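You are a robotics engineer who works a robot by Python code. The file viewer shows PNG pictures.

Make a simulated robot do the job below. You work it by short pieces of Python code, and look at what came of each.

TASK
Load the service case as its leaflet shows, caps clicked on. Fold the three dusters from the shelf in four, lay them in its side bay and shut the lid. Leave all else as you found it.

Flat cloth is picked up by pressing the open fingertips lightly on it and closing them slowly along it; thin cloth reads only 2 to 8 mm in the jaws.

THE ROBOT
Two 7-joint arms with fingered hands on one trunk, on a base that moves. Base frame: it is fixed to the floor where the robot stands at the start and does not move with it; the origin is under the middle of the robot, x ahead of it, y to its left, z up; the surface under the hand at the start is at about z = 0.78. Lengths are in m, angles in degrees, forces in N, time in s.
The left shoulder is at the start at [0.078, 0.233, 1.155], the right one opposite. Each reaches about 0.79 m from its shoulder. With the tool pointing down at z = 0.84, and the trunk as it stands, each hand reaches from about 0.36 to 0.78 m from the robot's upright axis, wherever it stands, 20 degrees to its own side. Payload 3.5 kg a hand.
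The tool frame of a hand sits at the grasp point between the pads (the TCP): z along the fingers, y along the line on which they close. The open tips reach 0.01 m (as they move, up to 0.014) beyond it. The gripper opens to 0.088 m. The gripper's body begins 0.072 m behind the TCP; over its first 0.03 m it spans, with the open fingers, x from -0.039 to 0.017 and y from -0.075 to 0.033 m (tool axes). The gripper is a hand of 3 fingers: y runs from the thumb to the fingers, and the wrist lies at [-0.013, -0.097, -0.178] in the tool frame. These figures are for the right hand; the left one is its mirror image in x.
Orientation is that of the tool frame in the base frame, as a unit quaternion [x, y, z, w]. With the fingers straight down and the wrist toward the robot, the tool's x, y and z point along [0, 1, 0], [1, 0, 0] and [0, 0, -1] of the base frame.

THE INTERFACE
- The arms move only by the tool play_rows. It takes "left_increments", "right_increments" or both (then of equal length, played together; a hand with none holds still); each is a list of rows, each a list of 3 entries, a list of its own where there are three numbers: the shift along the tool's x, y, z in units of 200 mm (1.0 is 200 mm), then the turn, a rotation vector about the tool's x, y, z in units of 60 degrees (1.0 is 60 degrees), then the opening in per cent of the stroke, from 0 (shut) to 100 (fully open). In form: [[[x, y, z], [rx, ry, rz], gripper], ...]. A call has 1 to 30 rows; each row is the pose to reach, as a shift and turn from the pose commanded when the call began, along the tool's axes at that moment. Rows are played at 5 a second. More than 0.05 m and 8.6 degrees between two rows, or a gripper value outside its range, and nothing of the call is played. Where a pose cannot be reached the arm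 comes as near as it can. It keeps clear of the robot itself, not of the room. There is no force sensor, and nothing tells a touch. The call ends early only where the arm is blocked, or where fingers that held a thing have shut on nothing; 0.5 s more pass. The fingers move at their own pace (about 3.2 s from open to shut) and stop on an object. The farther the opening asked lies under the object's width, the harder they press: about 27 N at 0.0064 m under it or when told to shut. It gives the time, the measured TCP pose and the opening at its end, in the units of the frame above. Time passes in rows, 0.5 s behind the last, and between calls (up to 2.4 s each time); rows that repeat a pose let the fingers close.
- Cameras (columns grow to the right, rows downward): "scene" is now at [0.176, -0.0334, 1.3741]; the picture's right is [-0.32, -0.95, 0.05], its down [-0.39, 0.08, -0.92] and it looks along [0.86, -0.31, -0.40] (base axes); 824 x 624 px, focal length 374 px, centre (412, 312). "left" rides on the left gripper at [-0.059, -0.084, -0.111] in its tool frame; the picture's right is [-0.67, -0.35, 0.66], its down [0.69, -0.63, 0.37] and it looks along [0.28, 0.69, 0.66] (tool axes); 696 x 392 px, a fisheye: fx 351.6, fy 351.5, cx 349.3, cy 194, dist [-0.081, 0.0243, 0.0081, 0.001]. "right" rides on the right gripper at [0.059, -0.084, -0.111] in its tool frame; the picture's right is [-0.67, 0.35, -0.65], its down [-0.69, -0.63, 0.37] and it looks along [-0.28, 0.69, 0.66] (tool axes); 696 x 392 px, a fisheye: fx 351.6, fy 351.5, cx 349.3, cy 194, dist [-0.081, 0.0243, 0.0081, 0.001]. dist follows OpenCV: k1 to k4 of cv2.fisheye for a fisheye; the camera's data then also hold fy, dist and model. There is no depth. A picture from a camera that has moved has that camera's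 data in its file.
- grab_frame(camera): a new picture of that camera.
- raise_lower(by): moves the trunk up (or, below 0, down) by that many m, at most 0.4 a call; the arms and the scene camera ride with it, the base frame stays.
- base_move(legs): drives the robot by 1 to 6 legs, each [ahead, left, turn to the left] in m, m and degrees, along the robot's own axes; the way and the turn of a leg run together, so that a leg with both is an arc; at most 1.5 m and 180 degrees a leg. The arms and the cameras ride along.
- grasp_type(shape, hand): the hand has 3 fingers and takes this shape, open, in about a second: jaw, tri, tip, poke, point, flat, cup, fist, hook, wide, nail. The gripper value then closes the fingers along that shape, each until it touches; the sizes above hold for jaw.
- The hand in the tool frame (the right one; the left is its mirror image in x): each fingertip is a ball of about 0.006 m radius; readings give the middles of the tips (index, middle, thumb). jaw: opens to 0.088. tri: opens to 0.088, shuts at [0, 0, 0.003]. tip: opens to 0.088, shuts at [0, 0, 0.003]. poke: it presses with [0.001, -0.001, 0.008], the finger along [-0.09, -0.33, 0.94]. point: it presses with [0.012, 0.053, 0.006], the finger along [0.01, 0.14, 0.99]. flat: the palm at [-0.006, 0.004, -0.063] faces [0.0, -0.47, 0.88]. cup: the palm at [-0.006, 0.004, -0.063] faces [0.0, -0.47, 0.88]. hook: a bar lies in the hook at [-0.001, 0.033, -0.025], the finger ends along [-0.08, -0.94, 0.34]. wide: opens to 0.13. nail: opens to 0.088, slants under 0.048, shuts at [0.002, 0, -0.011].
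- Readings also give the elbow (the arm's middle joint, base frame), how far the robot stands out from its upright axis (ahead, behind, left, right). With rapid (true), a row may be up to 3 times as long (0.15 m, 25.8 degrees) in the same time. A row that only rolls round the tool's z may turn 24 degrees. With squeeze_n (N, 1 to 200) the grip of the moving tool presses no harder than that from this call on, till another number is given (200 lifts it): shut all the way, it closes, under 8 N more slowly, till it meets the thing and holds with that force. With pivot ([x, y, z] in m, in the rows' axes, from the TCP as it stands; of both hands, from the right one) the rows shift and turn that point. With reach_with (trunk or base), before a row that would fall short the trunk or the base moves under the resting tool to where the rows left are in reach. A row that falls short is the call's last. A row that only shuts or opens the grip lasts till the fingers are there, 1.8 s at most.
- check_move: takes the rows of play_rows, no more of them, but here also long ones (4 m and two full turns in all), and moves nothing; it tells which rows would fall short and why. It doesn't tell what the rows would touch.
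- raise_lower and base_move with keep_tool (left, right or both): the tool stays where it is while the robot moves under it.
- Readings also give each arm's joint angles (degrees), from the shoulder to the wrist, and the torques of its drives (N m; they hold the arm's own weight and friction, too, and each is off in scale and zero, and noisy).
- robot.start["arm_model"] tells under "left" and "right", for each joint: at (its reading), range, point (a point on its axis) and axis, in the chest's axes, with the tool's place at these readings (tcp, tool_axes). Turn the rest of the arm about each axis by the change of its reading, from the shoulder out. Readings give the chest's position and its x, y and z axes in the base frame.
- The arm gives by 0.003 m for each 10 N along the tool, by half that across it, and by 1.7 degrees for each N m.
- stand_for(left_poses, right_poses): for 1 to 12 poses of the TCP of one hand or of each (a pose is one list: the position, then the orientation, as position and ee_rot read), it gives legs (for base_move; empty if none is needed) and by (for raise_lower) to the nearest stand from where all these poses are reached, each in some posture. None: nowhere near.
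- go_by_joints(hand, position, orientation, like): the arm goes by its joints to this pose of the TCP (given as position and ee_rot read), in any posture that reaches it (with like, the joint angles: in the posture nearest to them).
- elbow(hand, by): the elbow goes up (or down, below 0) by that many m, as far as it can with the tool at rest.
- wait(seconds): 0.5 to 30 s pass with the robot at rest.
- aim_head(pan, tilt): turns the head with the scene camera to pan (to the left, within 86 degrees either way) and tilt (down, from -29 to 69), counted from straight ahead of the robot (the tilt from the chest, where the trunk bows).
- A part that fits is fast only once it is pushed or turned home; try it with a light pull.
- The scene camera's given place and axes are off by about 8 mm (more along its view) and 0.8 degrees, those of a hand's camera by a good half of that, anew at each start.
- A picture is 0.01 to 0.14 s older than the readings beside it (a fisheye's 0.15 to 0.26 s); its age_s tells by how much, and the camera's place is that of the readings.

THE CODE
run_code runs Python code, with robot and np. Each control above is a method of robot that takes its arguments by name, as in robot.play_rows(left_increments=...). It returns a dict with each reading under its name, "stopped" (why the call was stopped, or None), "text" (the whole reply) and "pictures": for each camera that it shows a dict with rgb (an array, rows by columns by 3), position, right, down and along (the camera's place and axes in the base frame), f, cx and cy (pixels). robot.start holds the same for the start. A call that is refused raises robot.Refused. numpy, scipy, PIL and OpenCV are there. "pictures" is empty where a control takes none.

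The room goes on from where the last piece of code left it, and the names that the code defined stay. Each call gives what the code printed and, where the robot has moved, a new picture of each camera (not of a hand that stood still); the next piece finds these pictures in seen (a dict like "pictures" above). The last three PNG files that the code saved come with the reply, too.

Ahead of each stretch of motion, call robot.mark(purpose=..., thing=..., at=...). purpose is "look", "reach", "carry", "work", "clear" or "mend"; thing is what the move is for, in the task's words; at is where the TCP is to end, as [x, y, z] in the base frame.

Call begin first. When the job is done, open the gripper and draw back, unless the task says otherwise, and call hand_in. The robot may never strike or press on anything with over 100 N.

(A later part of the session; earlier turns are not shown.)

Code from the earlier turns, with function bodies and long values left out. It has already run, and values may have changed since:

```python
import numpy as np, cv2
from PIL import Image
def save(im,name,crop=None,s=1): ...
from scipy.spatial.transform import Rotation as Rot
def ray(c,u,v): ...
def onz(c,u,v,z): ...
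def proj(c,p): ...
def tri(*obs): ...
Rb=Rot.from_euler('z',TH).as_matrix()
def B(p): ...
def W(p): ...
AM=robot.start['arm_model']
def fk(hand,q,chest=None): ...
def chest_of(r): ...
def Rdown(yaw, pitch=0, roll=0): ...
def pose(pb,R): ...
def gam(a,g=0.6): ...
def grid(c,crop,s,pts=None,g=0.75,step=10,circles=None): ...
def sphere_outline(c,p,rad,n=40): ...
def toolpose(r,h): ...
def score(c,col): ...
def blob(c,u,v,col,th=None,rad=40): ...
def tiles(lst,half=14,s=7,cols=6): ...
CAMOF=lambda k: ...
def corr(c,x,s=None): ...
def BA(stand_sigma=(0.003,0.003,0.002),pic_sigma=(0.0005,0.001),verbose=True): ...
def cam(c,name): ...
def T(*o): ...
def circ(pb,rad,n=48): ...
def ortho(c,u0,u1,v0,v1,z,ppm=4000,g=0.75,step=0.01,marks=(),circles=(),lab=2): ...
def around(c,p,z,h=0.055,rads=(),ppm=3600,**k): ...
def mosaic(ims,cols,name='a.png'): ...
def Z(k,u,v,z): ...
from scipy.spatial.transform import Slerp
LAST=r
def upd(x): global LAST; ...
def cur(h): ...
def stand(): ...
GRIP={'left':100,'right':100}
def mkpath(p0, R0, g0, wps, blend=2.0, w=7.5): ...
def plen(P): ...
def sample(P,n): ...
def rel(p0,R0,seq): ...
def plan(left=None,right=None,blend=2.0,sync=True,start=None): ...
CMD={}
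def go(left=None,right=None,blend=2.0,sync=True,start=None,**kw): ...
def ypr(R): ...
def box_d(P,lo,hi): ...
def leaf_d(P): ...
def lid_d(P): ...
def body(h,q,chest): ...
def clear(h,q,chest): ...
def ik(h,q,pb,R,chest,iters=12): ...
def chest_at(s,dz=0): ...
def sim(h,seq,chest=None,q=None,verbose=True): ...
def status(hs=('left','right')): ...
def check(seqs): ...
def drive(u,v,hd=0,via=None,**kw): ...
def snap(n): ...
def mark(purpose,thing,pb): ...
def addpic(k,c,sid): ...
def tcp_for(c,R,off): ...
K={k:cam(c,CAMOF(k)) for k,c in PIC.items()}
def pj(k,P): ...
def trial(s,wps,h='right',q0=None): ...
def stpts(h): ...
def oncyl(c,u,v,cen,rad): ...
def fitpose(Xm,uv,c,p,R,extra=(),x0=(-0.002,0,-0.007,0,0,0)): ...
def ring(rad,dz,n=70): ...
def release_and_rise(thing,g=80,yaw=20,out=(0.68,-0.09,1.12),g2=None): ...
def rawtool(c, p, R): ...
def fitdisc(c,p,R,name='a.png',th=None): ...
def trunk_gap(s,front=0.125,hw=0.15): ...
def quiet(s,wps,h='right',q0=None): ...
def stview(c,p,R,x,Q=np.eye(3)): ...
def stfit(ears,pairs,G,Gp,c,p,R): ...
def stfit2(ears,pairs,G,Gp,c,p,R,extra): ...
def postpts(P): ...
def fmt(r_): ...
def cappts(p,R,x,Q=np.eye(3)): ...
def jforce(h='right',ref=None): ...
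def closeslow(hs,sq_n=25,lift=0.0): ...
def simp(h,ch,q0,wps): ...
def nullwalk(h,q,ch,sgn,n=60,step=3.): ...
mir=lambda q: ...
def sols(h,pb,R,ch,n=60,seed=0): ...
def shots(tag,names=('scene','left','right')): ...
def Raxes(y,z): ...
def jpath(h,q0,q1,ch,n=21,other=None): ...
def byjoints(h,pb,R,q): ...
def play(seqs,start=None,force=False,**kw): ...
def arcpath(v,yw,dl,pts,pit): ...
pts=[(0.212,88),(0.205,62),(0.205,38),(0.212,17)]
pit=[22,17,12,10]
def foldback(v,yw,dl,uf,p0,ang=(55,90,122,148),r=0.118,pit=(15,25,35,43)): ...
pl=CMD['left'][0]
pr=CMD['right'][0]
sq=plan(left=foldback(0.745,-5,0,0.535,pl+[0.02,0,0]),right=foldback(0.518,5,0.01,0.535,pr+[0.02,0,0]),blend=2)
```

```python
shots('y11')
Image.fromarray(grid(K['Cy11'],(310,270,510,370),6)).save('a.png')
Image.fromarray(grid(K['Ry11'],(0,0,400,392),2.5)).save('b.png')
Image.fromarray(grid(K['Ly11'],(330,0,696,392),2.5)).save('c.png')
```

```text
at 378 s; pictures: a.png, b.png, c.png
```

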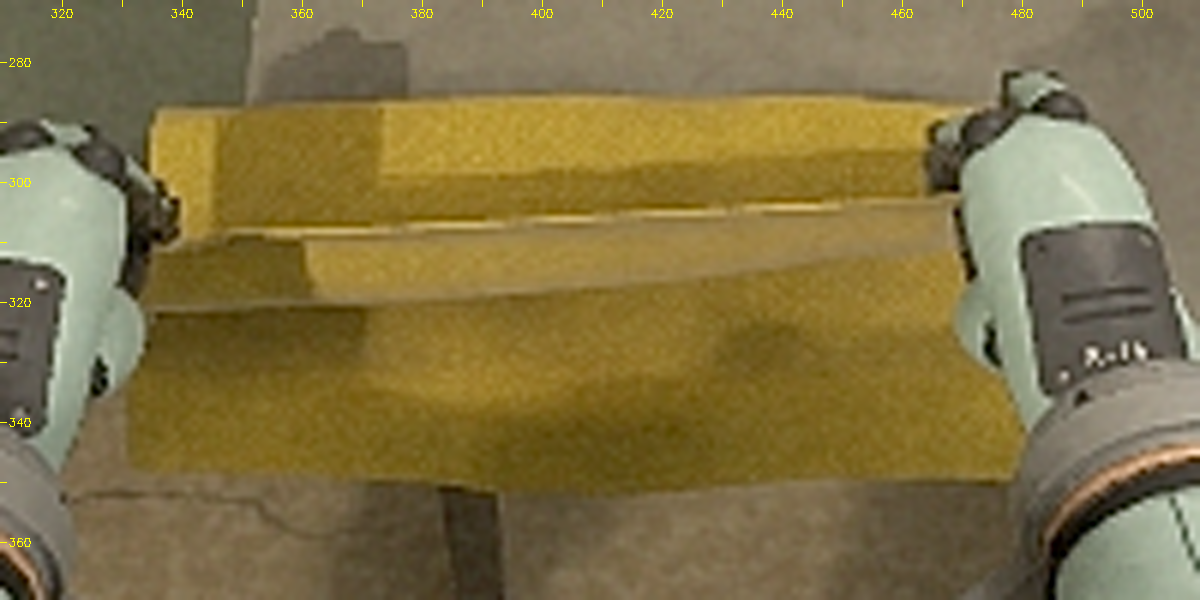

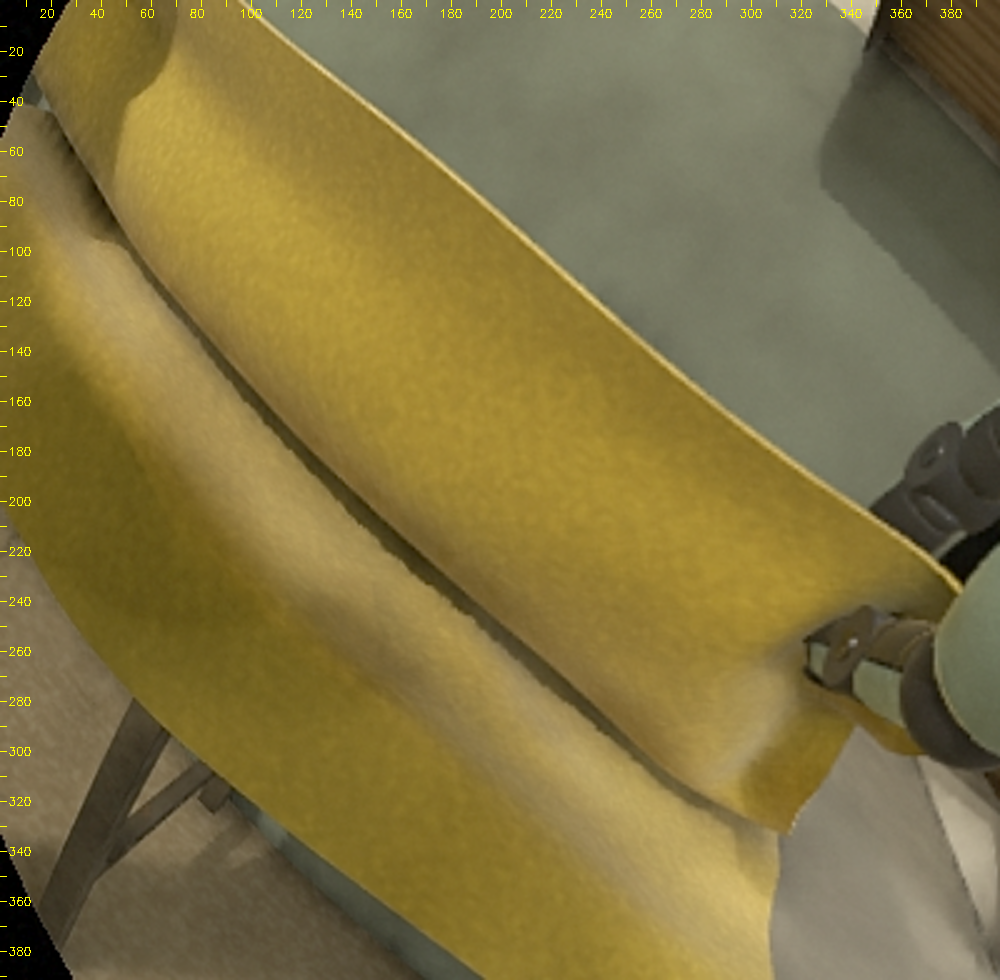

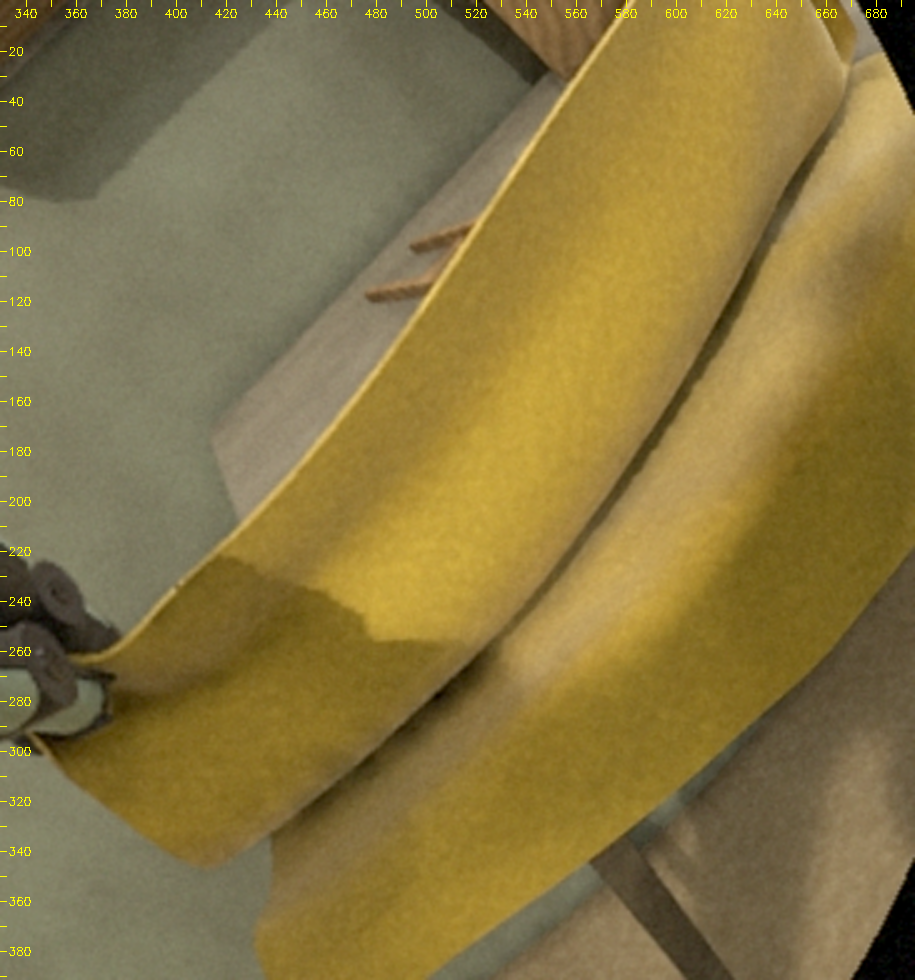

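```python
def onpoly(k,u,v,k2,poly,zr=(0.70,0.90)):
    poly=np.array(poly,float);best=None
    for z in np.arange(zr[0],zr[1],0.0005):
        P=Z(k,u,v,z);q=np.array(pj(K[k2],W(P))).ravel()
        d=min(np.linalg.norm(q-(a+(b-a)*np.clip((q-a)@(b-a)/((b-a)@(b-a)),0,1))) for a,b in zip(poly[:-1],poly[1:]))
        if best is None or d<best[0]: best=(d,P)
    return np.round(best[1],4),round(best[0],1)
tail=[(331,347),(382,351),(410,351.5),(450,349.5),(490,350)]
for k,u,v in [('Ly11',505,390),('Ly11',567,343),('Ly11',660,262),('Ry11',53,279),('Ry11',92,317),('Ry11',195,390)]: print(k,onpoly(k,u,v,'Cy11',tail,(0.70,0.80)))
side=[(331,347),(331,335),(333,322)]
for k,u,v in [('Ly11',433,370),('Ly11',439,350),('Ly11',439,333)]: print(k,onpoly(k,u,v,'Cy11',side,(0.74,0.81)))
print([Z('Cy11',u,v,0.787) for u,v in [(336,288),(400,286),(460,287)]])
```

```text
Ly11 (array([0.4078, 0.7323, 0.762 ]), np.float64(0.0))
Ly11 (array([0.4026, 0.6994, 0.765 ]), np.float64(0.0))
Ly11 (array([0.4064, 0.6447, 0.751 ]), np.float64(0.0))
Ry11 (array([0.4092, 0.6044, 0.746 ]), np.float64(0.0))
Ry11 (array([0.4077, 0.5793, 0.7505]), np.float64(0.0))
Ry11 (array([0.3978, 0.5295, 0.769 ]), np.float64(0.0))
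Ly11 (array([0.4391, 0.7593, 0.7755]), np.float64(0.0))
Ly11 (array([0.4586, 0.7564, 0.7715]), np.float64(2.2))
Ly11 (array([0.4524, 0.7468, 0.784 ]), np.float64(6.2))
[array([0.5238, 0.759 , 0.787 ]), array([0.5266, 0.6387, 0.787 ]), array([0.5223, 0.526 , 0.787 ])]
at 378 s; pictures: none, as the robot has not moved
```

```python
def release(p,R,g=30,back=(-0.045,0,0.012)):
    y=(Rb.T@R)[:,1];p=np.array(p,float)
    return [(p,R,0,0.012),(p+y*0.004,None,14,0.01,2),(p+y*0.012,None,g,0.01,3),(p+y*0.012+back,None,g+8,0.012)]
sq=plan(left=release((0.402,0.745,0.797),Rdown(-5,50)),right=release((0.411,0.516,0.797),Rdown(5,50)),blend=1.5)
sim('left',sq['left']);sim('right',sq['right'])
x=play(sq);status()
```

```text
left n 16 err 0.0002 {'leaf': 0.368, 'lid': 0.721, 'shelf': 0.533, 'table': 0.071, 'case': 0.577} q [ -1.  22. -36. 120. -51. -44.  84.] elbow [-0.0505  0.9603  0.8456] ext 0.346
right n 16 err 0.0002 {'leaf': 0.177, 'lid': 0.58, 'shelf': 0.526, 'table': 0.06, 'case': 0.397} q [ 12.  31. -49. 118. -44. -62.  99.] elbow [0.0147 0.2497 0.8615] ext 0.353
t 382.0 stand [-0.0784  0.6228 -0.4   ] travel [-0.213, 0.241] out [0.48, 0.26, 0.41, 0.45]
left [0.365  0.7446 0.8183] ypr [-5.4 50.1  0.4] gap 0.0323 elbow [-0.0522  0.9602  0.846 ] q [-1.5, 21.9, -35.8, 120.1, -51.5, -44.1, 83.8]
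   tips [[-0.0048, 0.0219, 0.0031], [0.0089, 0.0224, 0.0042], [-0.0005, -0.0232, 0.0035]] {'leaf': 0.406, 'lid': 0.779, 'shelf': 0.612, 'table': 0.117, 'case': 0.626}
right [0.3745 0.5163 0.8182] ypr [ 4.8 49.7  0.4] gap 0.0328 elbow [0.0166 0.2475 0.862 ] q [11.8, 31.2, -49.2, 118.4, -43.6, -63.0, 98.6]
   tips [[0.0051, 0.0221, 0.0034], [-0.0088, 0.0218, 0.0033], [-0.0001, -0.0233, 0.0037]] {'leaf': 0.223, 'lid': 0.648, 'shelf': 0.602, 'table': 0.106, 'case': 0.461}
at 382 s; pictures: scene, right, left
```

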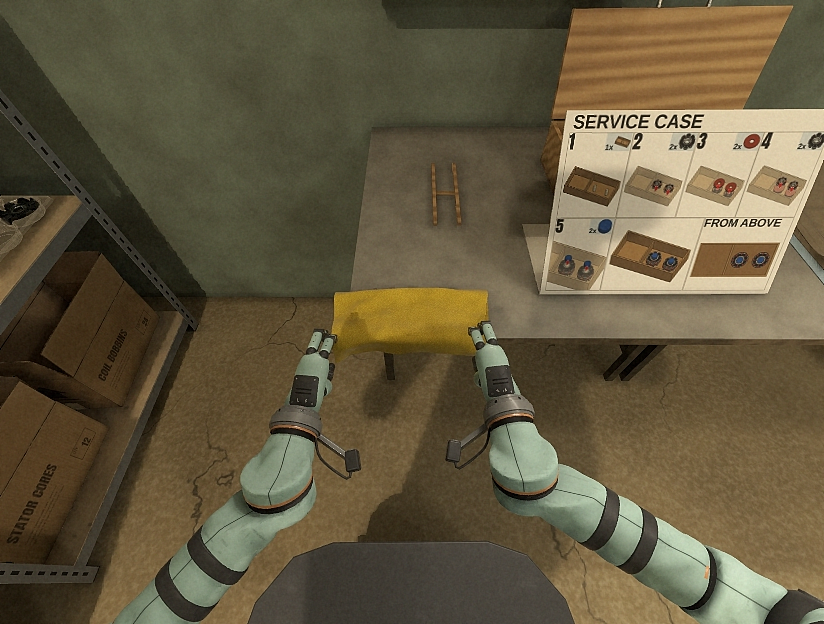

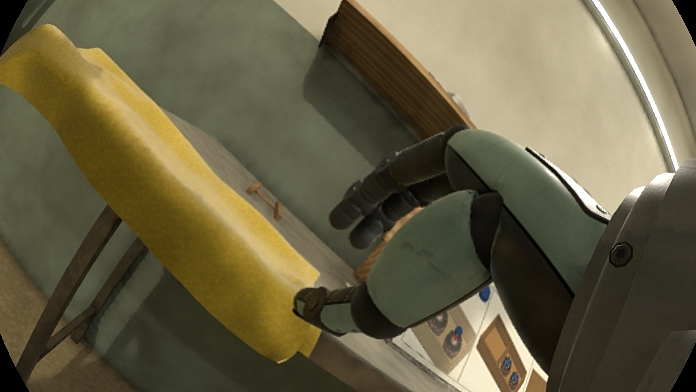

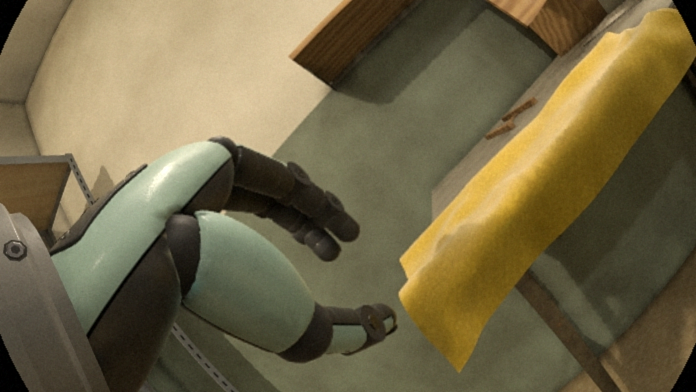

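```python
shots('y12')
Image.fromarray(ortho(K['Cy12'],0.34,0.58,0.44,0.80,0.785,ppm=3300)).save('a.png')
a=grid(K['Ry12'],(0,0,360,392),2.5);Image.fromarray(a).save('b.png')
Image.fromarray(grid(K['Ly12'],(360,0,696,392),2.5)).save('c.png')
```

```text
at 383 s; pictures: a.png, b.png, c.png
```

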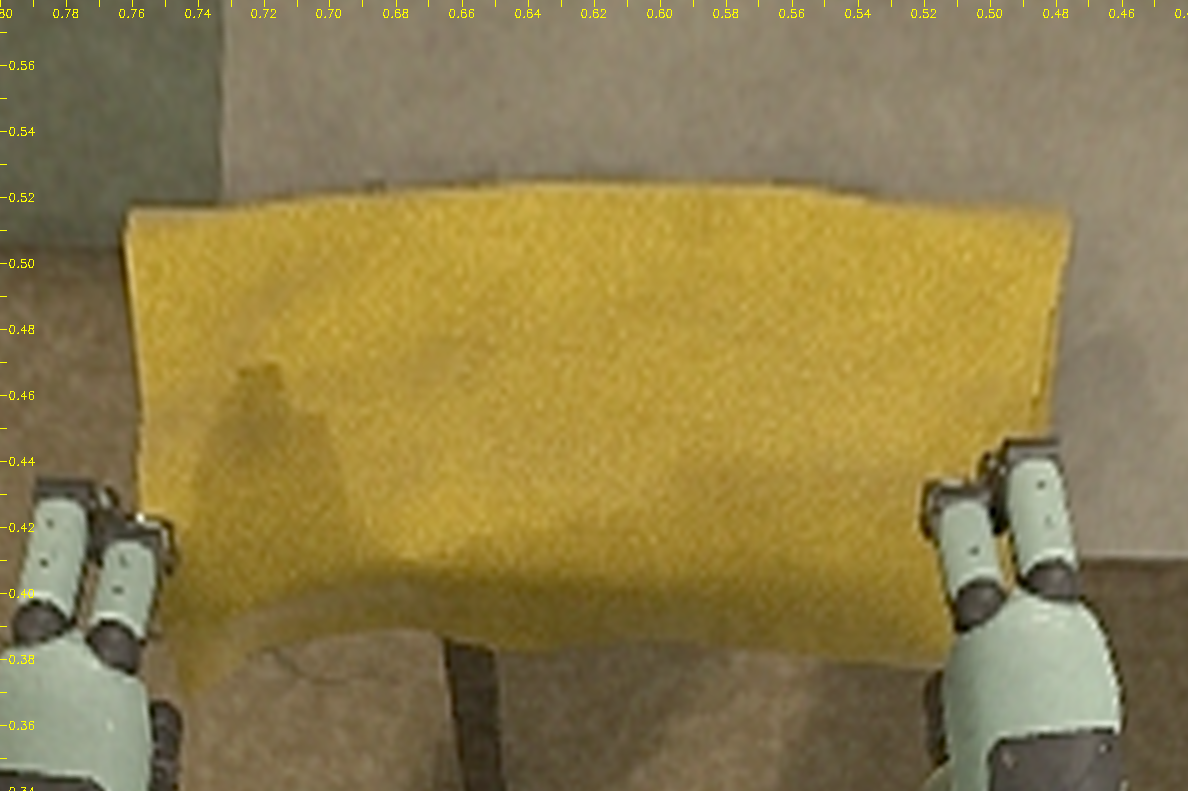

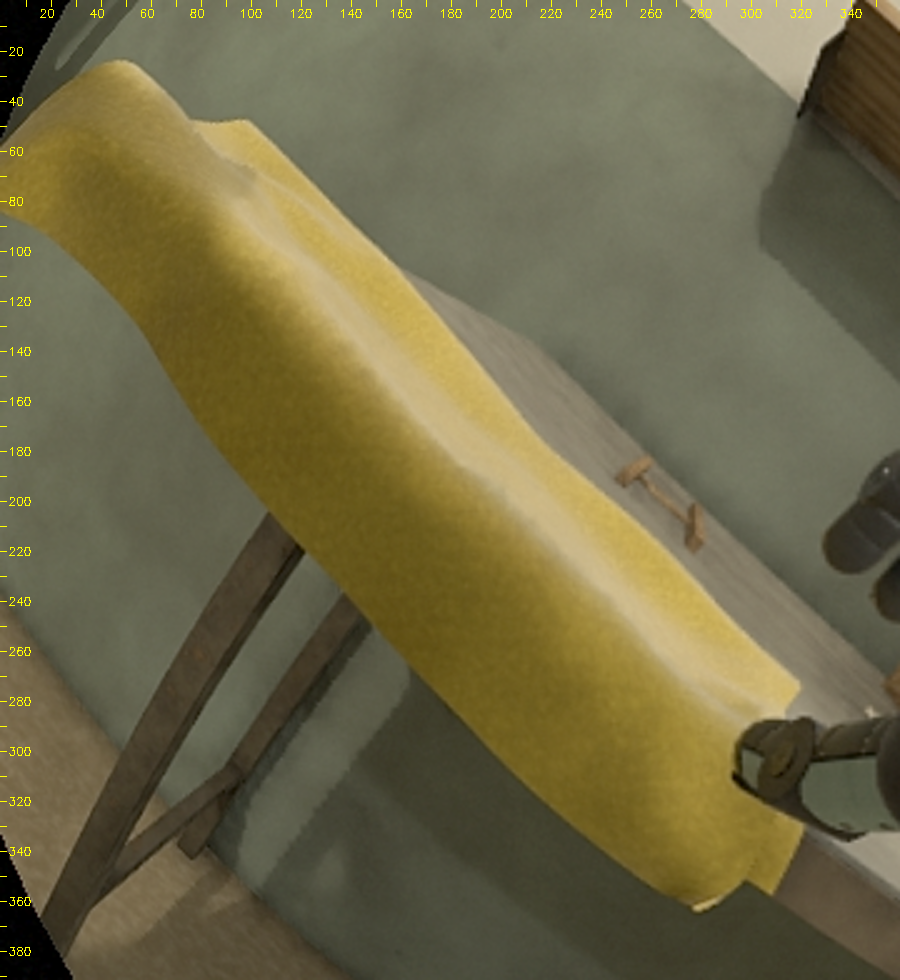

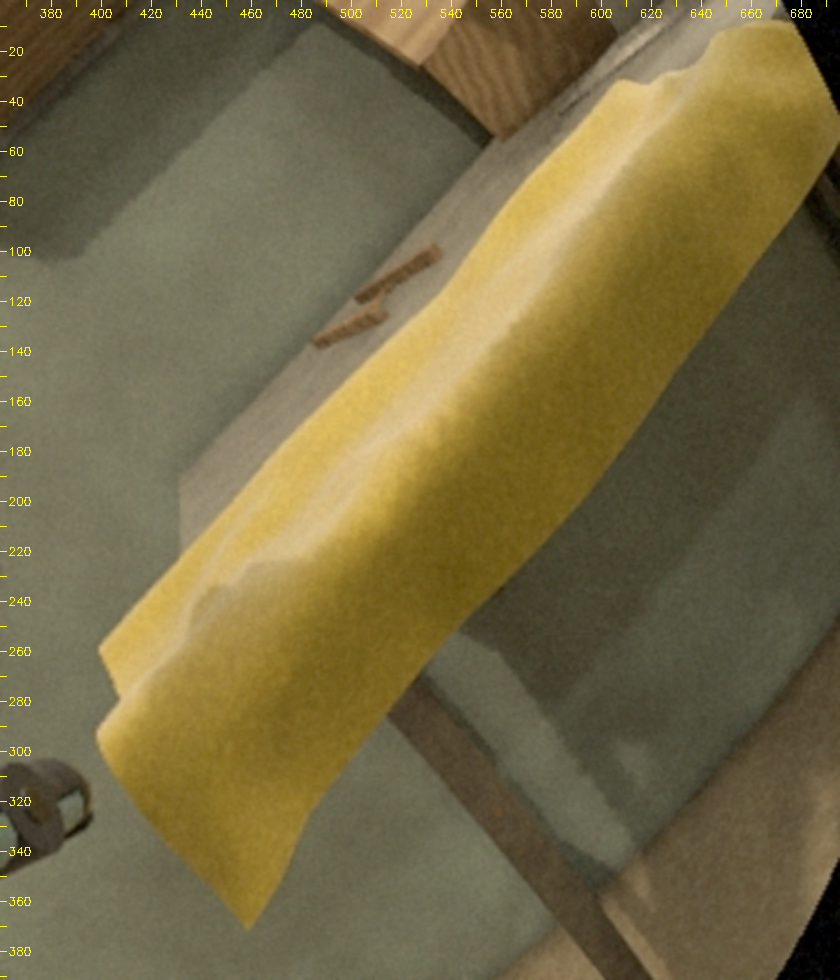

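```python
import time,itertools
CB=np.array([0.84,0.186])
def baypath(yaw,z3=0.85,p1=35,p3=15):
    d=np.array([np.cos(np.radians(yaw)),np.sin(np.radians(yaw))])
    return [(np.r_[CB+0.04*d,z3],Rdown(yaw,p3)),(np.r_[CB-0.01*d,0.89],Rdown(yaw,(p1+p3)/2)),(np.r_[CB-0.06*d,0.925],Rdown(yaw,p1)),(np.r_[CB-0.06*d,0.98],Rdown(yaw,p1))]
def evalstand(h,s,dz,path,seeds):
    ch=chest_at(s,dz);best=(-9,None,None);rg=np.array(AM[h]['range'])
    sh=fk(h,seeds[0],ch)[2][1];m=1 if h=='right' else -1
    for p,R in path:
        if np.linalg.norm(W(p)+R@[-0.013*m,-0.097,-0.178]-sh)>0.578: return best
    for q in seeds:
        mn=9;which=None;q0=None
        for i,(p,R) in enumerate(path):
            q,e=ik(h,q,p,R,ch,25 if i==0 else 10)
            if e>1e-3 or min((q-rg[:,0]).min(),(rg[:,1]-q).min())<5: mn=-9;break
            if i==0:q0=q
            c=clear(h,q,ch);k=min(c,key=c.get)
            if c[k]<mn: mn=c[k];which=k
        if mn>best[0]: best=(mn,which,np.round(q0))
    return best
seeds=[[60,20,-30,60,35,-60,40],[80,40,-70,60,60,-50,40],[100,45,-100,60,90,-50,40],[70,30,-60,50,130,-50,-20]]
t0=time.time();res=[]
for h,yaws,vs,hds in (('left',(-78,-90,-12),np.arange(0.0,0.62,0.1),(0,-15,-30,-45)),):
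    for yaw in yaws:
        path=baypath(yaw)
        for v in vs:
            for hd in hds:
                u=0.26
                while trunk_gap((u,v,hd))<0.045: u-=0.005
                for dz in (0,0.1,0.2):
                    r=evalstand(h,(u,v,hd),dz,path,seeds)
                    if r[0]>-0.02: res.append((round(r[0],3),r[1],h,yaw,round(u,3),round(v,2),hd,dz,r[2]))
res.sort(key=lambda r:-r[0]);print(time.time()-t0)
for r in res[:25]: print(r)
```

```text
2.187105178833008
(np.float64(0.016), 'case', 'left', -78, 0.165, np.float64(0.0), -45, 0.1, array([  49.,   87., -111.,   61.,   23.,   64.,   27.]))
(np.float64(0.016), 'case', 'left', -78, 0.165, np.float64(0.1), -45, 0.1, array([  71.,   81., -131.,   70.,   40.,   52.,   25.]))
(np.float64(0.016), 'case', 'left', -78, 0.165, np.float64(0.2), -45, 0.1, array([  78.,   73., -130.,   71.,   48.,   40.,   29.]))
(np.float64(0.016), 'case', 'left', -78, 0.165, np.float64(0.2), -45, 0.2, array([  57.,   58., -116.,   45.,   40.,   47.,   32.]))
(np.float64(0.016), 'case', 'left', -78, 0.18, np.float64(0.3), -30, 0, array([ 54.,  40., -29.,  65.,  99., -59., -24.]))
(np.float64(0.016), 'case', 'left', -78, 0.17, np.float64(0.3), -45, 0.2, array([  65.,   45., -126.,   37.,   49.,   42.,   39.]))
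(np.float64(0.016), 'case', 'left', -78, 0.17, np.float64(0.4), -45, 0.1, array([ 55.,  47., -54.,  50., 124., -31., -47.]))
(np.float64(0.016), 'case', 'left', -78, 0.175, np.float64(0.5), -45, 0, array([ 64.,  33., -27.,  43.,  89., -52., -23.]))
(np.float64(0.015), 'case', 'left', -78, 0.165, np.float64(0.0), -45, 0, array([  54.,  104., -101.,   76.,    8.,   58.,   42.]))
(np.float64(0.015), 'case', 'left', -78, 0.165, np.float64(0.1), -45, 0.2, array([  46.,   65., -106.,   43.,   28.,   56.,   30.]))
(np.float64(0.015), 'case', 'left', -78, 0.17, np.float64(0.3), -45, 0, array([ 33.,  59., -18.,  80., 102., -53., -20.]))
(np.float64(0.015), 'case', 'left', -78, 0.17, np.float64(0.3), -45, 0.1, array([ 40.,  60., -46.,  66., 126., -31., -50.]))
(np.float64(0.015), 'case', 'left', -78, 0.185, np.float64(0.4), -30, 0, array([ 76.,  35., -68.,  46., 124., -38., -34.]))
(np.float64(0.015), 'case', 'left', -78, 0.17, np.float64(0.4), -45, 0, array([ 62.,  61., -60.,  68., 115., -32., -23.]))
(np.float64(0.015), 'case', 'left', -90, 0.165, np.float64(0.1), -45, 0.1, array([  69.,   78., -129.,   62.,   25.,   63.,   25.]))
(np.float64(0.015), 'case', 'left', -90, 0.18, np.float64(0.3), -30, 0, array([ 64.,  46., -52.,  56., 130., -57., -46.]))
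(np.float64(0.015), 'case', 'left', -90, 0.17, np.float64(0.3), -45, 0, array([ 36.,  58., -18.,  73., 117., -64., -35.]))
(np.float64(0.015), 'case', 'left', -90, 0.17, np.float64(0.4), -45, 0, array([ 51.,  46., -24.,  59., 108., -63., -33.]))
(np.float64(0.015), 'case', 'left', -90, 0.17, np.float64(0.4), -45, 0.1, array([ 57.,  43., -52.,  39., 139., -47., -64.]))
(np.float64(0.011), 'shelf', 'left', -90, 0.165, np.float64(0.2), -45, 0.1, array([  78.,   69., -134.,   63.,   34.,   54.,   30.]))
(np.float64(0.003), 'leaf', 'left', -78, 0.165, np.float64(0.2), -45, 0, array([ 17.,  68.,  -8.,  83., 117., -54., -32.]))
(np.float64(0.001), 'leaf', 'left', -78, 0.18, np.float64(0.2), -30, 0, array([ 43.,  52., -23.,  75., 108., -62., -28.]))
(np.float64(0.001), 'leaf', 'left', -78, 0.205, np.float64(0.3), -15, 0, array([ 78.,  28., -67.,  47., 128., -44., -41.]))
(np.float64(0.0), 'leaf', 'left', -78, 0.18, np.float64(0.3), -30, 0.1, array([ 60.,  40., -59.,  47., 130., -38., -55.]))
(np.float64(-0.001), 'leaf', 'left', -90, 0.17, np.float64(0.3), -45, 0.1, array([ 36.,  49., -23.,  58., 120., -58., -54.]))
at 383 s; pictures: none, as the robot has not moved
```

```python
def Rf(p,t): return Rdown(-90,p)@Rot.from_euler('y',t,degrees=True).as_matrix()
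print(np.round(Rb.T@Rf(50,30),2))
def fold2path(t,pe,u=0.455,vf=0.62,r=0.118,ps=50):
    w=[((u-0.02,0.80,0.815),Rf(ps,t),60,0.03),((u,0.735,0.788),None,60,0.02)]
    for a in (20,55,90,125,155,172):
        w.append(((u,vf+r*np.cos(np.radians(a)),0.785+r*np.sin(np.radians(a))),Rf(ps+(pe-ps)*a/172,t),0,0.016))
    return w
s0=stand()
for dz in (0,-0.1):
  for t in (20,30,40):
    for pe in (-10,-35):
        q,s=simp('left',chest_at(s0,dz),LAST['left_joint angles'],fold2path(t,pe));print(dz,t,pe,s)
```

```text
[[ 0.87  0.    0.5 ]
 [ 0.38 -0.64 -0.66]
 [ 0.32  0.77 -0.56]]
0 20 -10 err 0.0002 ext 0.525 dq 20 margin J4 24 leaf 0.142 lid 0.518 shelf 0.396 table 0.067 case 0.344 q [  76   11  -69   65 -135   61  135] elb [0.27 0.82 1.03]
0 20 -35 err 0.0002 ext 0.573 dq 20 margin J2 17 leaf 0.112 lid 0.503 shelf 0.389 table 0.067 case 0.321 q [  90   -6  -80   39 -134   79  123] elb [0.25 0.72 1.07]
0 30 -10 err 0.0001 ext 0.506 dq 29 margin J5 9 leaf 0.149 lid 0.532 shelf 0.427 table 0.062 case 0.356 q [  69   11  -63   73 -155   64  135] elb [0.26 0.83 0.99]
0 30 -35 err 0.0001 ext 0.551 dq 29 margin J5 12 leaf 0.123 lid 0.518 shelf 0.420 table 0.062 case 0.335 q [  84   -1  -76   53 -152   81  126] elb [0.26 0.75 1.05]
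0 40 -10 err 0.0570 ext 0.493 dq 31 margin J7 0 leaf 0.156 lid 0.545 shelf 0.451 table 0.054 case 0.368 q [ 120   -2 -141   78   14  -21   94] elb [0.26 0.71 1.2 ]
0 40 -35 err 0.1453 ext 0.529 dq 31 margin J2 0 leaf 0.162 lid 0.554 shelf 0.447 table 0.054 case 0.377 q [ 133  -23 -147   64  -15   14  128] elb [0.18 0.62 1.2 ]
-0.1 20 -10 err 0.0002 ext 0.503 dq 14 margin J4 22 leaf 0.142 lid 0.518 shelf 0.396 table 0.067 case 0.344 q [  98   20  -85   74 -112   55  145] elb [0.3  0.83 1.04]
-0.1 20 -35 err 0.0002 ext 0.555 dq 14 margin J4 22 leaf 0.112 lid 0.503 shelf 0.389 table 0.067 case 0.321 q [ 108    3  -94   51 -109   78  128] elb [0.27 0.73 1.06]
-0.1 30 -10 err 0.0002 ext 0.481 dq 15 margin J7 18 leaf 0.149 lid 0.532 shelf 0.427 table 0.062 case 0.356 q [  93   21  -80   82 -133   59  152] elb [0.3  0.84 1.02]
-0.1 30 -35 err 0.0002 ext 0.530 dq 15 margin J4 23 leaf 0.123 lid 0.518 shelf 0.420 table 0.062 case 0.336 q [ 105    7  -90   63 -125   77  134] elb [0.28 0.75 1.06]
-0.1 40 -10 err 0.0002 ext 0.462 dq 17 margin J5 6 leaf 0.156 lid 0.545 shelf 0.451 table 0.054 case 0.368 q [  81   19  -69   88 -158   69  145] elb [0.29 0.85 0.96]
-0.1 40 -35 err 0.0002 ext 0.507 dq 17 margin J5 15 leaf 0.132 lid 0.532 shelf 0.447 table 0.054 case 0.350 q [  96    9  -81   73 -148   84  132] elb [0.29 0.78 1.02]
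at 383 s; pictures: none, as the robot has not moved
```

```python
def simq(h,ch,q0,wps,every=3):
    q=np.array(q0,float);p0,R0_,_,_=fk(h,q,ch);P=mkpath(B(p0),R0_,0,wps)
    for i,(p,R,g) in enumerate(sample(P,plen(P))):
        q,e=ik(h,q,p,R,ch,8)
        if i%every==0: print(i,np.round(p,3),np.round(q).astype(int),'%.4f'%e,np.round(B(fk(h,q,ch)[2][3]),2))
    return q
via=[((0.38,0.80,0.83),Rdown(-35,25),60,0.03)]
for dz in (0,-0.1):
  for t in (20,30):
    for ps in (42,50):
        q,s=simp('left',chest_at(s0,dz),LAST['left_joint angles'],via+fold2path(t,-30,ps=ps));print(dz,t,ps,s)
q=simq('left',chest_at(s0,0),LAST['left_joint angles'],via+fold2path(30,-30,ps=45),2)
```

```text
0 20 42 err 0.0260 ext 0.563 dq 15 margin J3 0 leaf 0.118 lid 0.506 shelf 0.390 table 0.068 case 0.326 q [ 117  -13 -147   46  -31   39  122] elb [0.23 0.67 1.16]
0 20 50 err 0.0223 ext 0.563 dq 16 margin J3 0 leaf 0.118 lid 0.506 shelf 0.390 table 0.067 case 0.326 q [ 117  -13 -147   46  -31   39  122] elb [0.23 0.67 1.16]
0 30 42 err 0.1089 ext 0.541 dq 16 margin J3 0 leaf 0.137 lid 0.542 shelf 0.420 table 0.064 case 0.354 q [ 125  -17 -147   58  -21   21  126] elb [0.21 0.64 1.18]
0 30 50 err 0.1049 ext 0.541 dq 15 margin J3 0 leaf 0.136 lid 0.541 shelf 0.421 table 0.062 case 0.353 q [ 125  -17 -147   58  -22   21  127] elb [0.21 0.64 1.18]
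-0.1 20 42 err 0.0232 ext 0.545 dq 23 margin J3 0 leaf 0.118 lid 0.506 shelf 0.390 table 0.068 case 0.326 q [ 133   -9 -147   56  -18   43  113] elb [0.22 0.66 1.14]
-0.1 20 50 err 0.0205 ext 0.545 dq 20 margin J3 0 leaf 0.118 lid 0.507 shelf 0.390 table 0.067 case 0.326 q [ 133   -9 -147   56  -18   43  113] elb [0.22 0.66 1.14]
-0.1 30 42 err 0.0673 ext 0.522 dq 20 margin J3 0 leaf 0.130 lid 0.532 shelf 0.420 table 0.064 case 0.346 q [ 140  -12 -147   67   -9   27  113] elb [0.19 0.65 1.16]
-0.1 30 50 err 0.0665 ext 0.522 dq 20 margin J3 0 leaf 0.130 lid 0.532 shelf 0.421 table 0.062 case 0.346 q [ 140  -12 -147   67   -9   27  113] elb [0.19 0.65 1.16]
0 [0.363 0.747 0.821] [ -1  24 -36 121 -47 -44  81] 0.0000 [-0.05  0.97  0.85]
2 [0.369 0.766 0.824] [  6  39 -35 126 -18 -45  70] 0.0000 [-0.01  1.04  0.88]
4 [0.376 0.787 0.828] [ 17  57 -39 126   7 -40  65] 0.0001 [0.05 1.1  0.96]
6 [0.387 0.8   0.828] [ 27  68 -47 120  15 -22  56] 0.0000 [0.08 1.12 1.01]
8 [0.404 0.8   0.823] [ 28  67 -48 110   4   2  46] 0.0000 [0.08 1.12 1.01]
10 [0.421 0.8   0.819] [ 31  63 -50  97  -7  26  35] 0.0000 [0.1  1.11 1.  ]
12 [0.436 0.791 0.812] [ 35  57 -52  84 -15  44  26] 0.0000 [0.12 1.09 0.98]
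14 [0.448 0.758 0.798] [ 38  51 -53  80 -16  43  25] 0.0000 [0.14 1.06 0.96]
16 [0.455 0.734 0.8  ] [ 41  50 -56  82 -17  37  28] 0.0000 [0.15 1.05 0.97]
18 [0.455 0.727 0.829] [ 48  56 -62  91 -17  24  39] 0.0000 [0.17 1.07 1.01]
20 [0.455 0.708 0.855] [ 61  60 -74  99 -17  12  51] 0.0000 [0.2  1.07 1.06]
22 [0.455 0.687 0.878] [ 79  61 -90 103 -14   2  62] 0.0000 [0.23 1.05 1.12]
24 [0.455 0.659 0.891] [  96   55 -106  105   -7   -6   68] 0.0000 [0.26 1.01 1.17]
26 [0.455 0.628 0.9  ] [ 109   46 -117  103    2  -10   73] 0.0000 [0.28 0.95 1.22]
28 [0.455 0.598 0.896] [ 119   34 -126   99   10  -11   76] 0.0000 [0.28 0.88 1.26]
30 [0.455 0.567 0.886] [ 126   21 -133   93   17   -9   79] 0.0000 [0.27 0.81 1.27]
32 [0.455 0.542 0.869] [ 131    7 -141   85   23   -3   81] 0.0000 [0.25 0.73 1.27]
34 [0.455 0.522 0.845] [ 133   -7 -147   75   25    6   86] 0.0352 [0.22 0.67 1.24]
36 [0.455 0.508 0.817] [ 132  -17 -147   66    9   15  105] 0.1073 [0.2  0.64 1.21]
38 [0.455 0.503 0.801] [ 125  -17 -147   58  -21   21  126] 0.0775 [0.21 0.64 1.18]
at 383 s; pictures: none, as the robot has not moved
```

```python
ch=chest_of(LAST)
def checkseq(h,wps):
    P=mkpath(*cur(h),GRIP[h],wps);s=sample(P,plen(P));idx=np.unique(np.linspace(0,len(s)-1,min(len(s),30)).round().astype(int))
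    print(robot.check_move(**{h+'_increments':rel(*cur(h),[s[i] for i in idx])})['text'].split('\n')[0])
for nm,p,R in [('grasp',(0.455,0.735,0.788),Rf(45,20)),('mid',(0.455,0.62,0.90),Rf(10,20)),('end',(0.455,0.503,0.80),Rf(-25,20))]:
    print(nm);S_=sols('left',p,R,ch,30)
    for q in S_[::max(1,len(S_)//9)]: print('  ',np.round(q).astype(int),np.round(B(fk('left',q,ch)[2][3]),2))
for t in (20,30):
    checkseq('left',fold2path(t,-25,ps=45));checkseq('left',via+fold2path(t,-25,ps=45))
```

```text
grasp
   [  74   49 -112   70 -114  -63 -149] [0.24 1.01 1.06]
   [  66  -17   98   71   82 -157  -63] [0.21 0.75 0.96]
   [  66  -18   97   71   83 -157  -62] [0.21 0.75 0.95]
   [ 30  25 -12  69 134 -74 -85] [0.13 0.97 0.88]
   [  39   -8   43   70 -161  122   31] [0.14 0.82 0.88]
   [  35   -3   31   70 -146  112   39] [0.13 0.84 0.87]
   [ 32  30 -21  70 -75  67  53] [0.13 0.99 0.9 ]
   [ 42  44 -51  70 -34  54  39] [0.16 1.03 0.95]
   [  73   49 -110   70   31   63   -3] [0.24 1.01 1.06]
mid
   [ 111   43 -119   96 -158   -5 -121] [0.28 0.93 1.23]
   [ 117   40 -128   96 -110  -12 -160] [0.28 0.91 1.25]
   [  48  -23   20   95   63 -127  -38] [0.15 0.72 0.92]
   [  48  -23   20   95   63 -127  -38] [0.15 0.72 0.92]
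   [  48  -23   20   95   64 -127  -38] [0.15 0.72 0.92]
   [  45  -17   12   95   68 -123  -34] [0.16 0.75 0.91]
   [ 104   46 -110   96  127   -8  -50] [0.28 0.95 1.2 ]
   [  45    6  -11   95 -164  102   91] [0.19 0.86 0.9 ]
   [  45    6  -11   95 -164  102   91] [0.19 0.86 0.9 ]
   [  45    6  -11   95 -164  102   91] [0.19 0.86 0.9 ]
   [  52   25  -30   95 -139   79  113] [0.22 0.94 0.95]
   [  60   36  -45   96 -125   63  124] [0.24 0.97 1.  ]
   [ 110   44 -118   96    5    5   70] [0.28 0.94 1.22]
   [ 112   43 -121   96   37    6   39] [0.28 0.93 1.23]
   [ 48 -23  20  95 153 127  52] [0.15 0.72 0.92]
end
   [ 61 -23  -8  51  27 -97 -33] [0.18 0.7  0.97]
   [ 63 -16 -21  52  40 -96 -26] [0.2  0.72 0.97]
   [ 64 -15 -25  52  43 -96 -24] [0.21 0.72 0.97]
   [ 117   -9 -143   52  164  -31  -40] [0.24 0.68 1.17]
   [  73   -3  -51   52 -164   86  116] [0.25 0.76 1.  ]
   [  73   -3  -51   52 -164   86  116] [0.25 0.76 1.  ]
   [  73   -3  -51   52 -164   86  116] [0.25 0.76 1.  ]
   [  80    1  -66   52 -147   78  125] [0.26 0.76 1.03]
   [  84    3  -74   53 -137   73  129] [0.27 0.77 1.05]
   [ 118  -11 -147   52  -24   31  120] [0.24 0.68 1.17]
   [ 61 -23  -7  51 148  97  88] [0.18 0.7  0.97]
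every row is in reach
every row is in reach
every row is in reach
every row is in reach
at 383 s; pictures: scene
```

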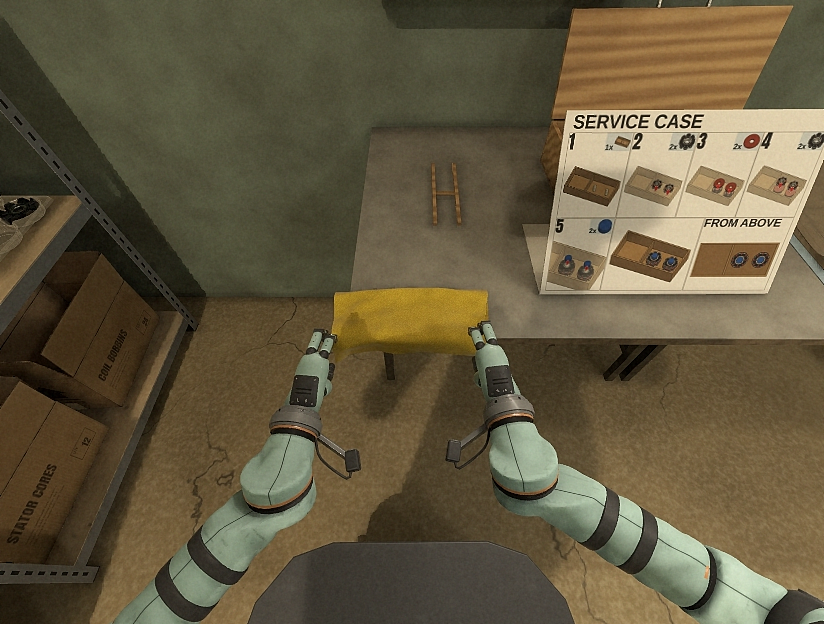

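```python
mark('reach','yellow duster',(0.455,0.735,0.788))
sq=plan(left=[((0.37,0.79,0.84),Rdown(-30,25),60,0.03),((0.42,0.815,0.83),Rdown(-62,28),60,0.03),((0.445,0.795,0.80),Rf(48,20),60,0.03)],
        right=[((0.32,0.36,0.97),Rdown(5,15),60,0.03)],blend=2,sync=False)
sim('left',sq['left']);sim('right',sq['right']);
x=play(sq);status()
```

```text
left n 15 err 0.0002 {'leaf': 0.409, 'lid': 0.752, 'shelf': 0.514, 'table': 0.115, 'case': 0.626} q [ 58.  57. -88.  70.   7.  66.  10.] elbow [0.1937 1.0613 1.0327] ext 0.515
right n 15 err 0.0534 {'leaf': 0.221, 'lid': 0.619, 'shelf': 0.532, 'table': 0.108, 'case': 0.426} q [  14.   64.    0.  144.   69. -100.   81.] elbow [0.0345 0.1158 1.0004] ext 0.237
Traceback (most recent call last):
  File "code170", line 5, in <module>
    x=play(sq);status()
  File "code154", line 9, in play
    assert em<0.002,(h,'would fall short',em)
           ^^^^^^^^
AssertionError: ('right', 'would fall short', np.float64(0.0533928120291437))
at 383 s; pictures: none, as the robot has not moved
```

```python
R1=Slerp([0,1],Rot.from_matrix([cur('left')[1],Rf(48,20)]))(0.45).as_matrix()
sq=plan(left=[((0.385,0.80,0.812),R1,60,0.03),((0.445,0.795,0.80),Rf(48,20),60,0.03)],
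        right=[((0.39,0.34,0.92),Rdown(5,15),60,0.03)],blend=2,sync=False)
q=sim('left',sq['left']);sim('right',sq['right']);
print(simp('left',chest_of(LAST),q,fold2path(20,-25,ps=48)[1:])[1])
x=play(sq);status()
```

```text
left n 12 err 0.0001 {'leaf': 0.41, 'lid': 0.752, 'shelf': 0.522, 'table': 0.112, 'case': 0.627} q [ 29.  36. -19.  68. -70.  75.  47.] elbow [0.1182 1.0174 0.9088] ext 0.518
right n 12 err 0.0001 {'leaf': 0.206, 'lid': 0.57, 'shelf': 0.495, 'table': 0.105, 'case': 0.378} q [ 21.  71. -18. 133.  54. -75.  75.] elbow [0.0571 0.1065 1.0352] ext 0.287
err 0.0000 ext 0.551 dq 8 margin J2 26 leaf 0.124 lid 0.508 shelf 0.391 table 0.068 case 0.330 q [  84    3  -74   53 -137   73  129] elb [0.27 0.77 1.05]
t 385.4 stand [-0.0784  0.6228 -0.3   ] travel [-0.213, 0.241] out [0.54, 0.26, 0.47, 0.59]
left [0.4457 0.7951 0.8001] ypr [-90.2  48.3  20.3] gap 0.0526 elbow [0.1151 1.0196 0.908 ] q [28.6, 36.7, -18.5, 70.0, -68.8, 74.6, 47.5]
   tips [[-0.0049, 0.0327, 0.0028], [0.0092, 0.0317, 0.0046], [0.0001, -0.0342, 0.0029]] {'leaf': 0.474, 'lid': 0.753, 'shelf': 0.522, 'table': 0.121, 'case': 0.636}
right [0.3905 0.3405 0.9202] ypr [ 5.1 15.4  0.2] gap 0.0524 elbow [0.0569 0.1026 1.044 ] q [21.1, 73.4, -18.5, 134.1, 52.6, -73.9, 77.3]
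   tips [[0.0049, 0.0315, 0.0037], [-0.0096, 0.0318, 0.0025], [0.0, -0.0332, 0.0025]] {'leaf': 0.215, 'lid': 0.573, 'shelf': 0.497, 'table': 0.197, 'case': 0.381}
at 385 s; pictures: scene, right, left
```

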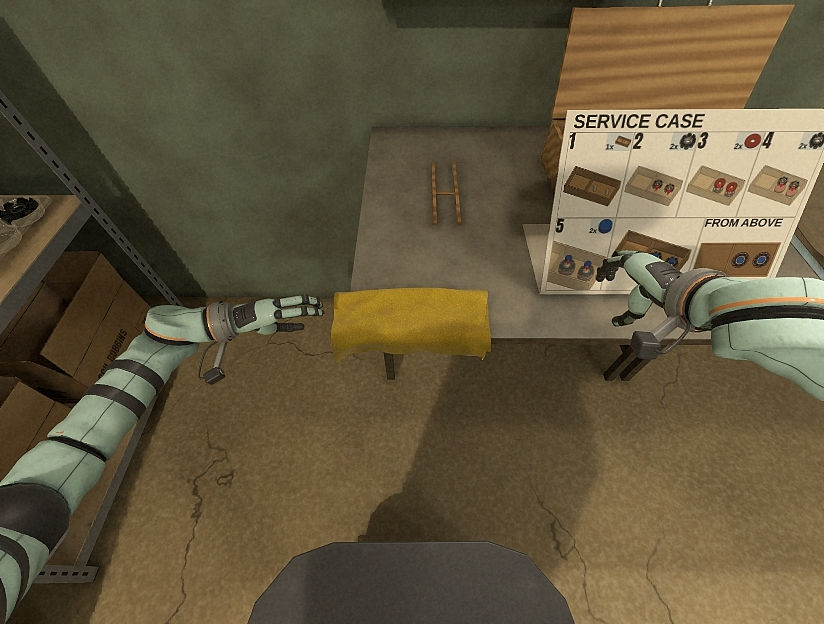

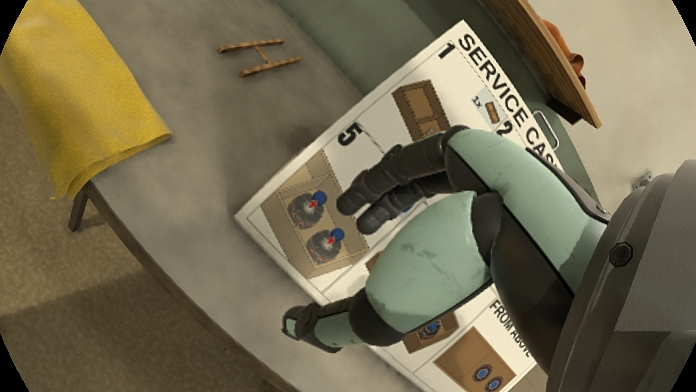

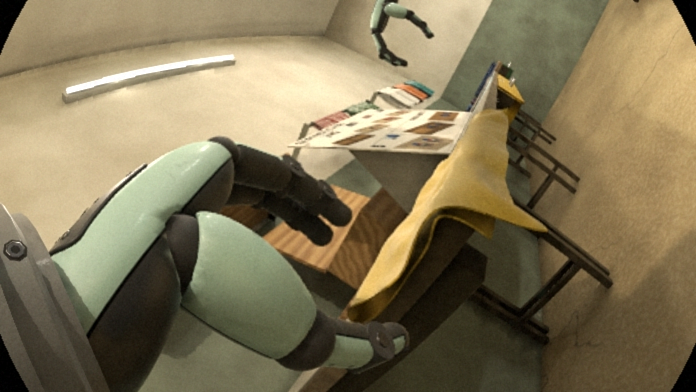

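```python
shots('y13')
pts=[W(p) for p in [(0.455,0.758,0.78),(0.455,0.758,0.77),(0.50,0.758,0.78),(0.417,0.733,0.78),(0.455,0.733,0.78),(0.52,0.733,0.78)]]
print([np.round(pj(K['Ly13'],p)) for p in pts])
Image.fromarray(grid(K['Ly13'],(330,140,570,350),4.5)).save('a.png')
Image.fromarray(ortho(K['Cy13'],0.34,0.58,0.44,0.82,0.782,ppm=3000)).save('b.png')
edge=[(334,293),(332,320),(331,345)]
Image.fromarray(grid(K['Cy13'],(300,275,380,375),8)).save('c.png')
```

```text
[array([406., 266.]), array([421., 276.]), array([368., 314.]), array([452., 193.]), array([417., 244.]), array([369., 308.])]
at 385 s; pictures: a.png, b.png, c.png
```

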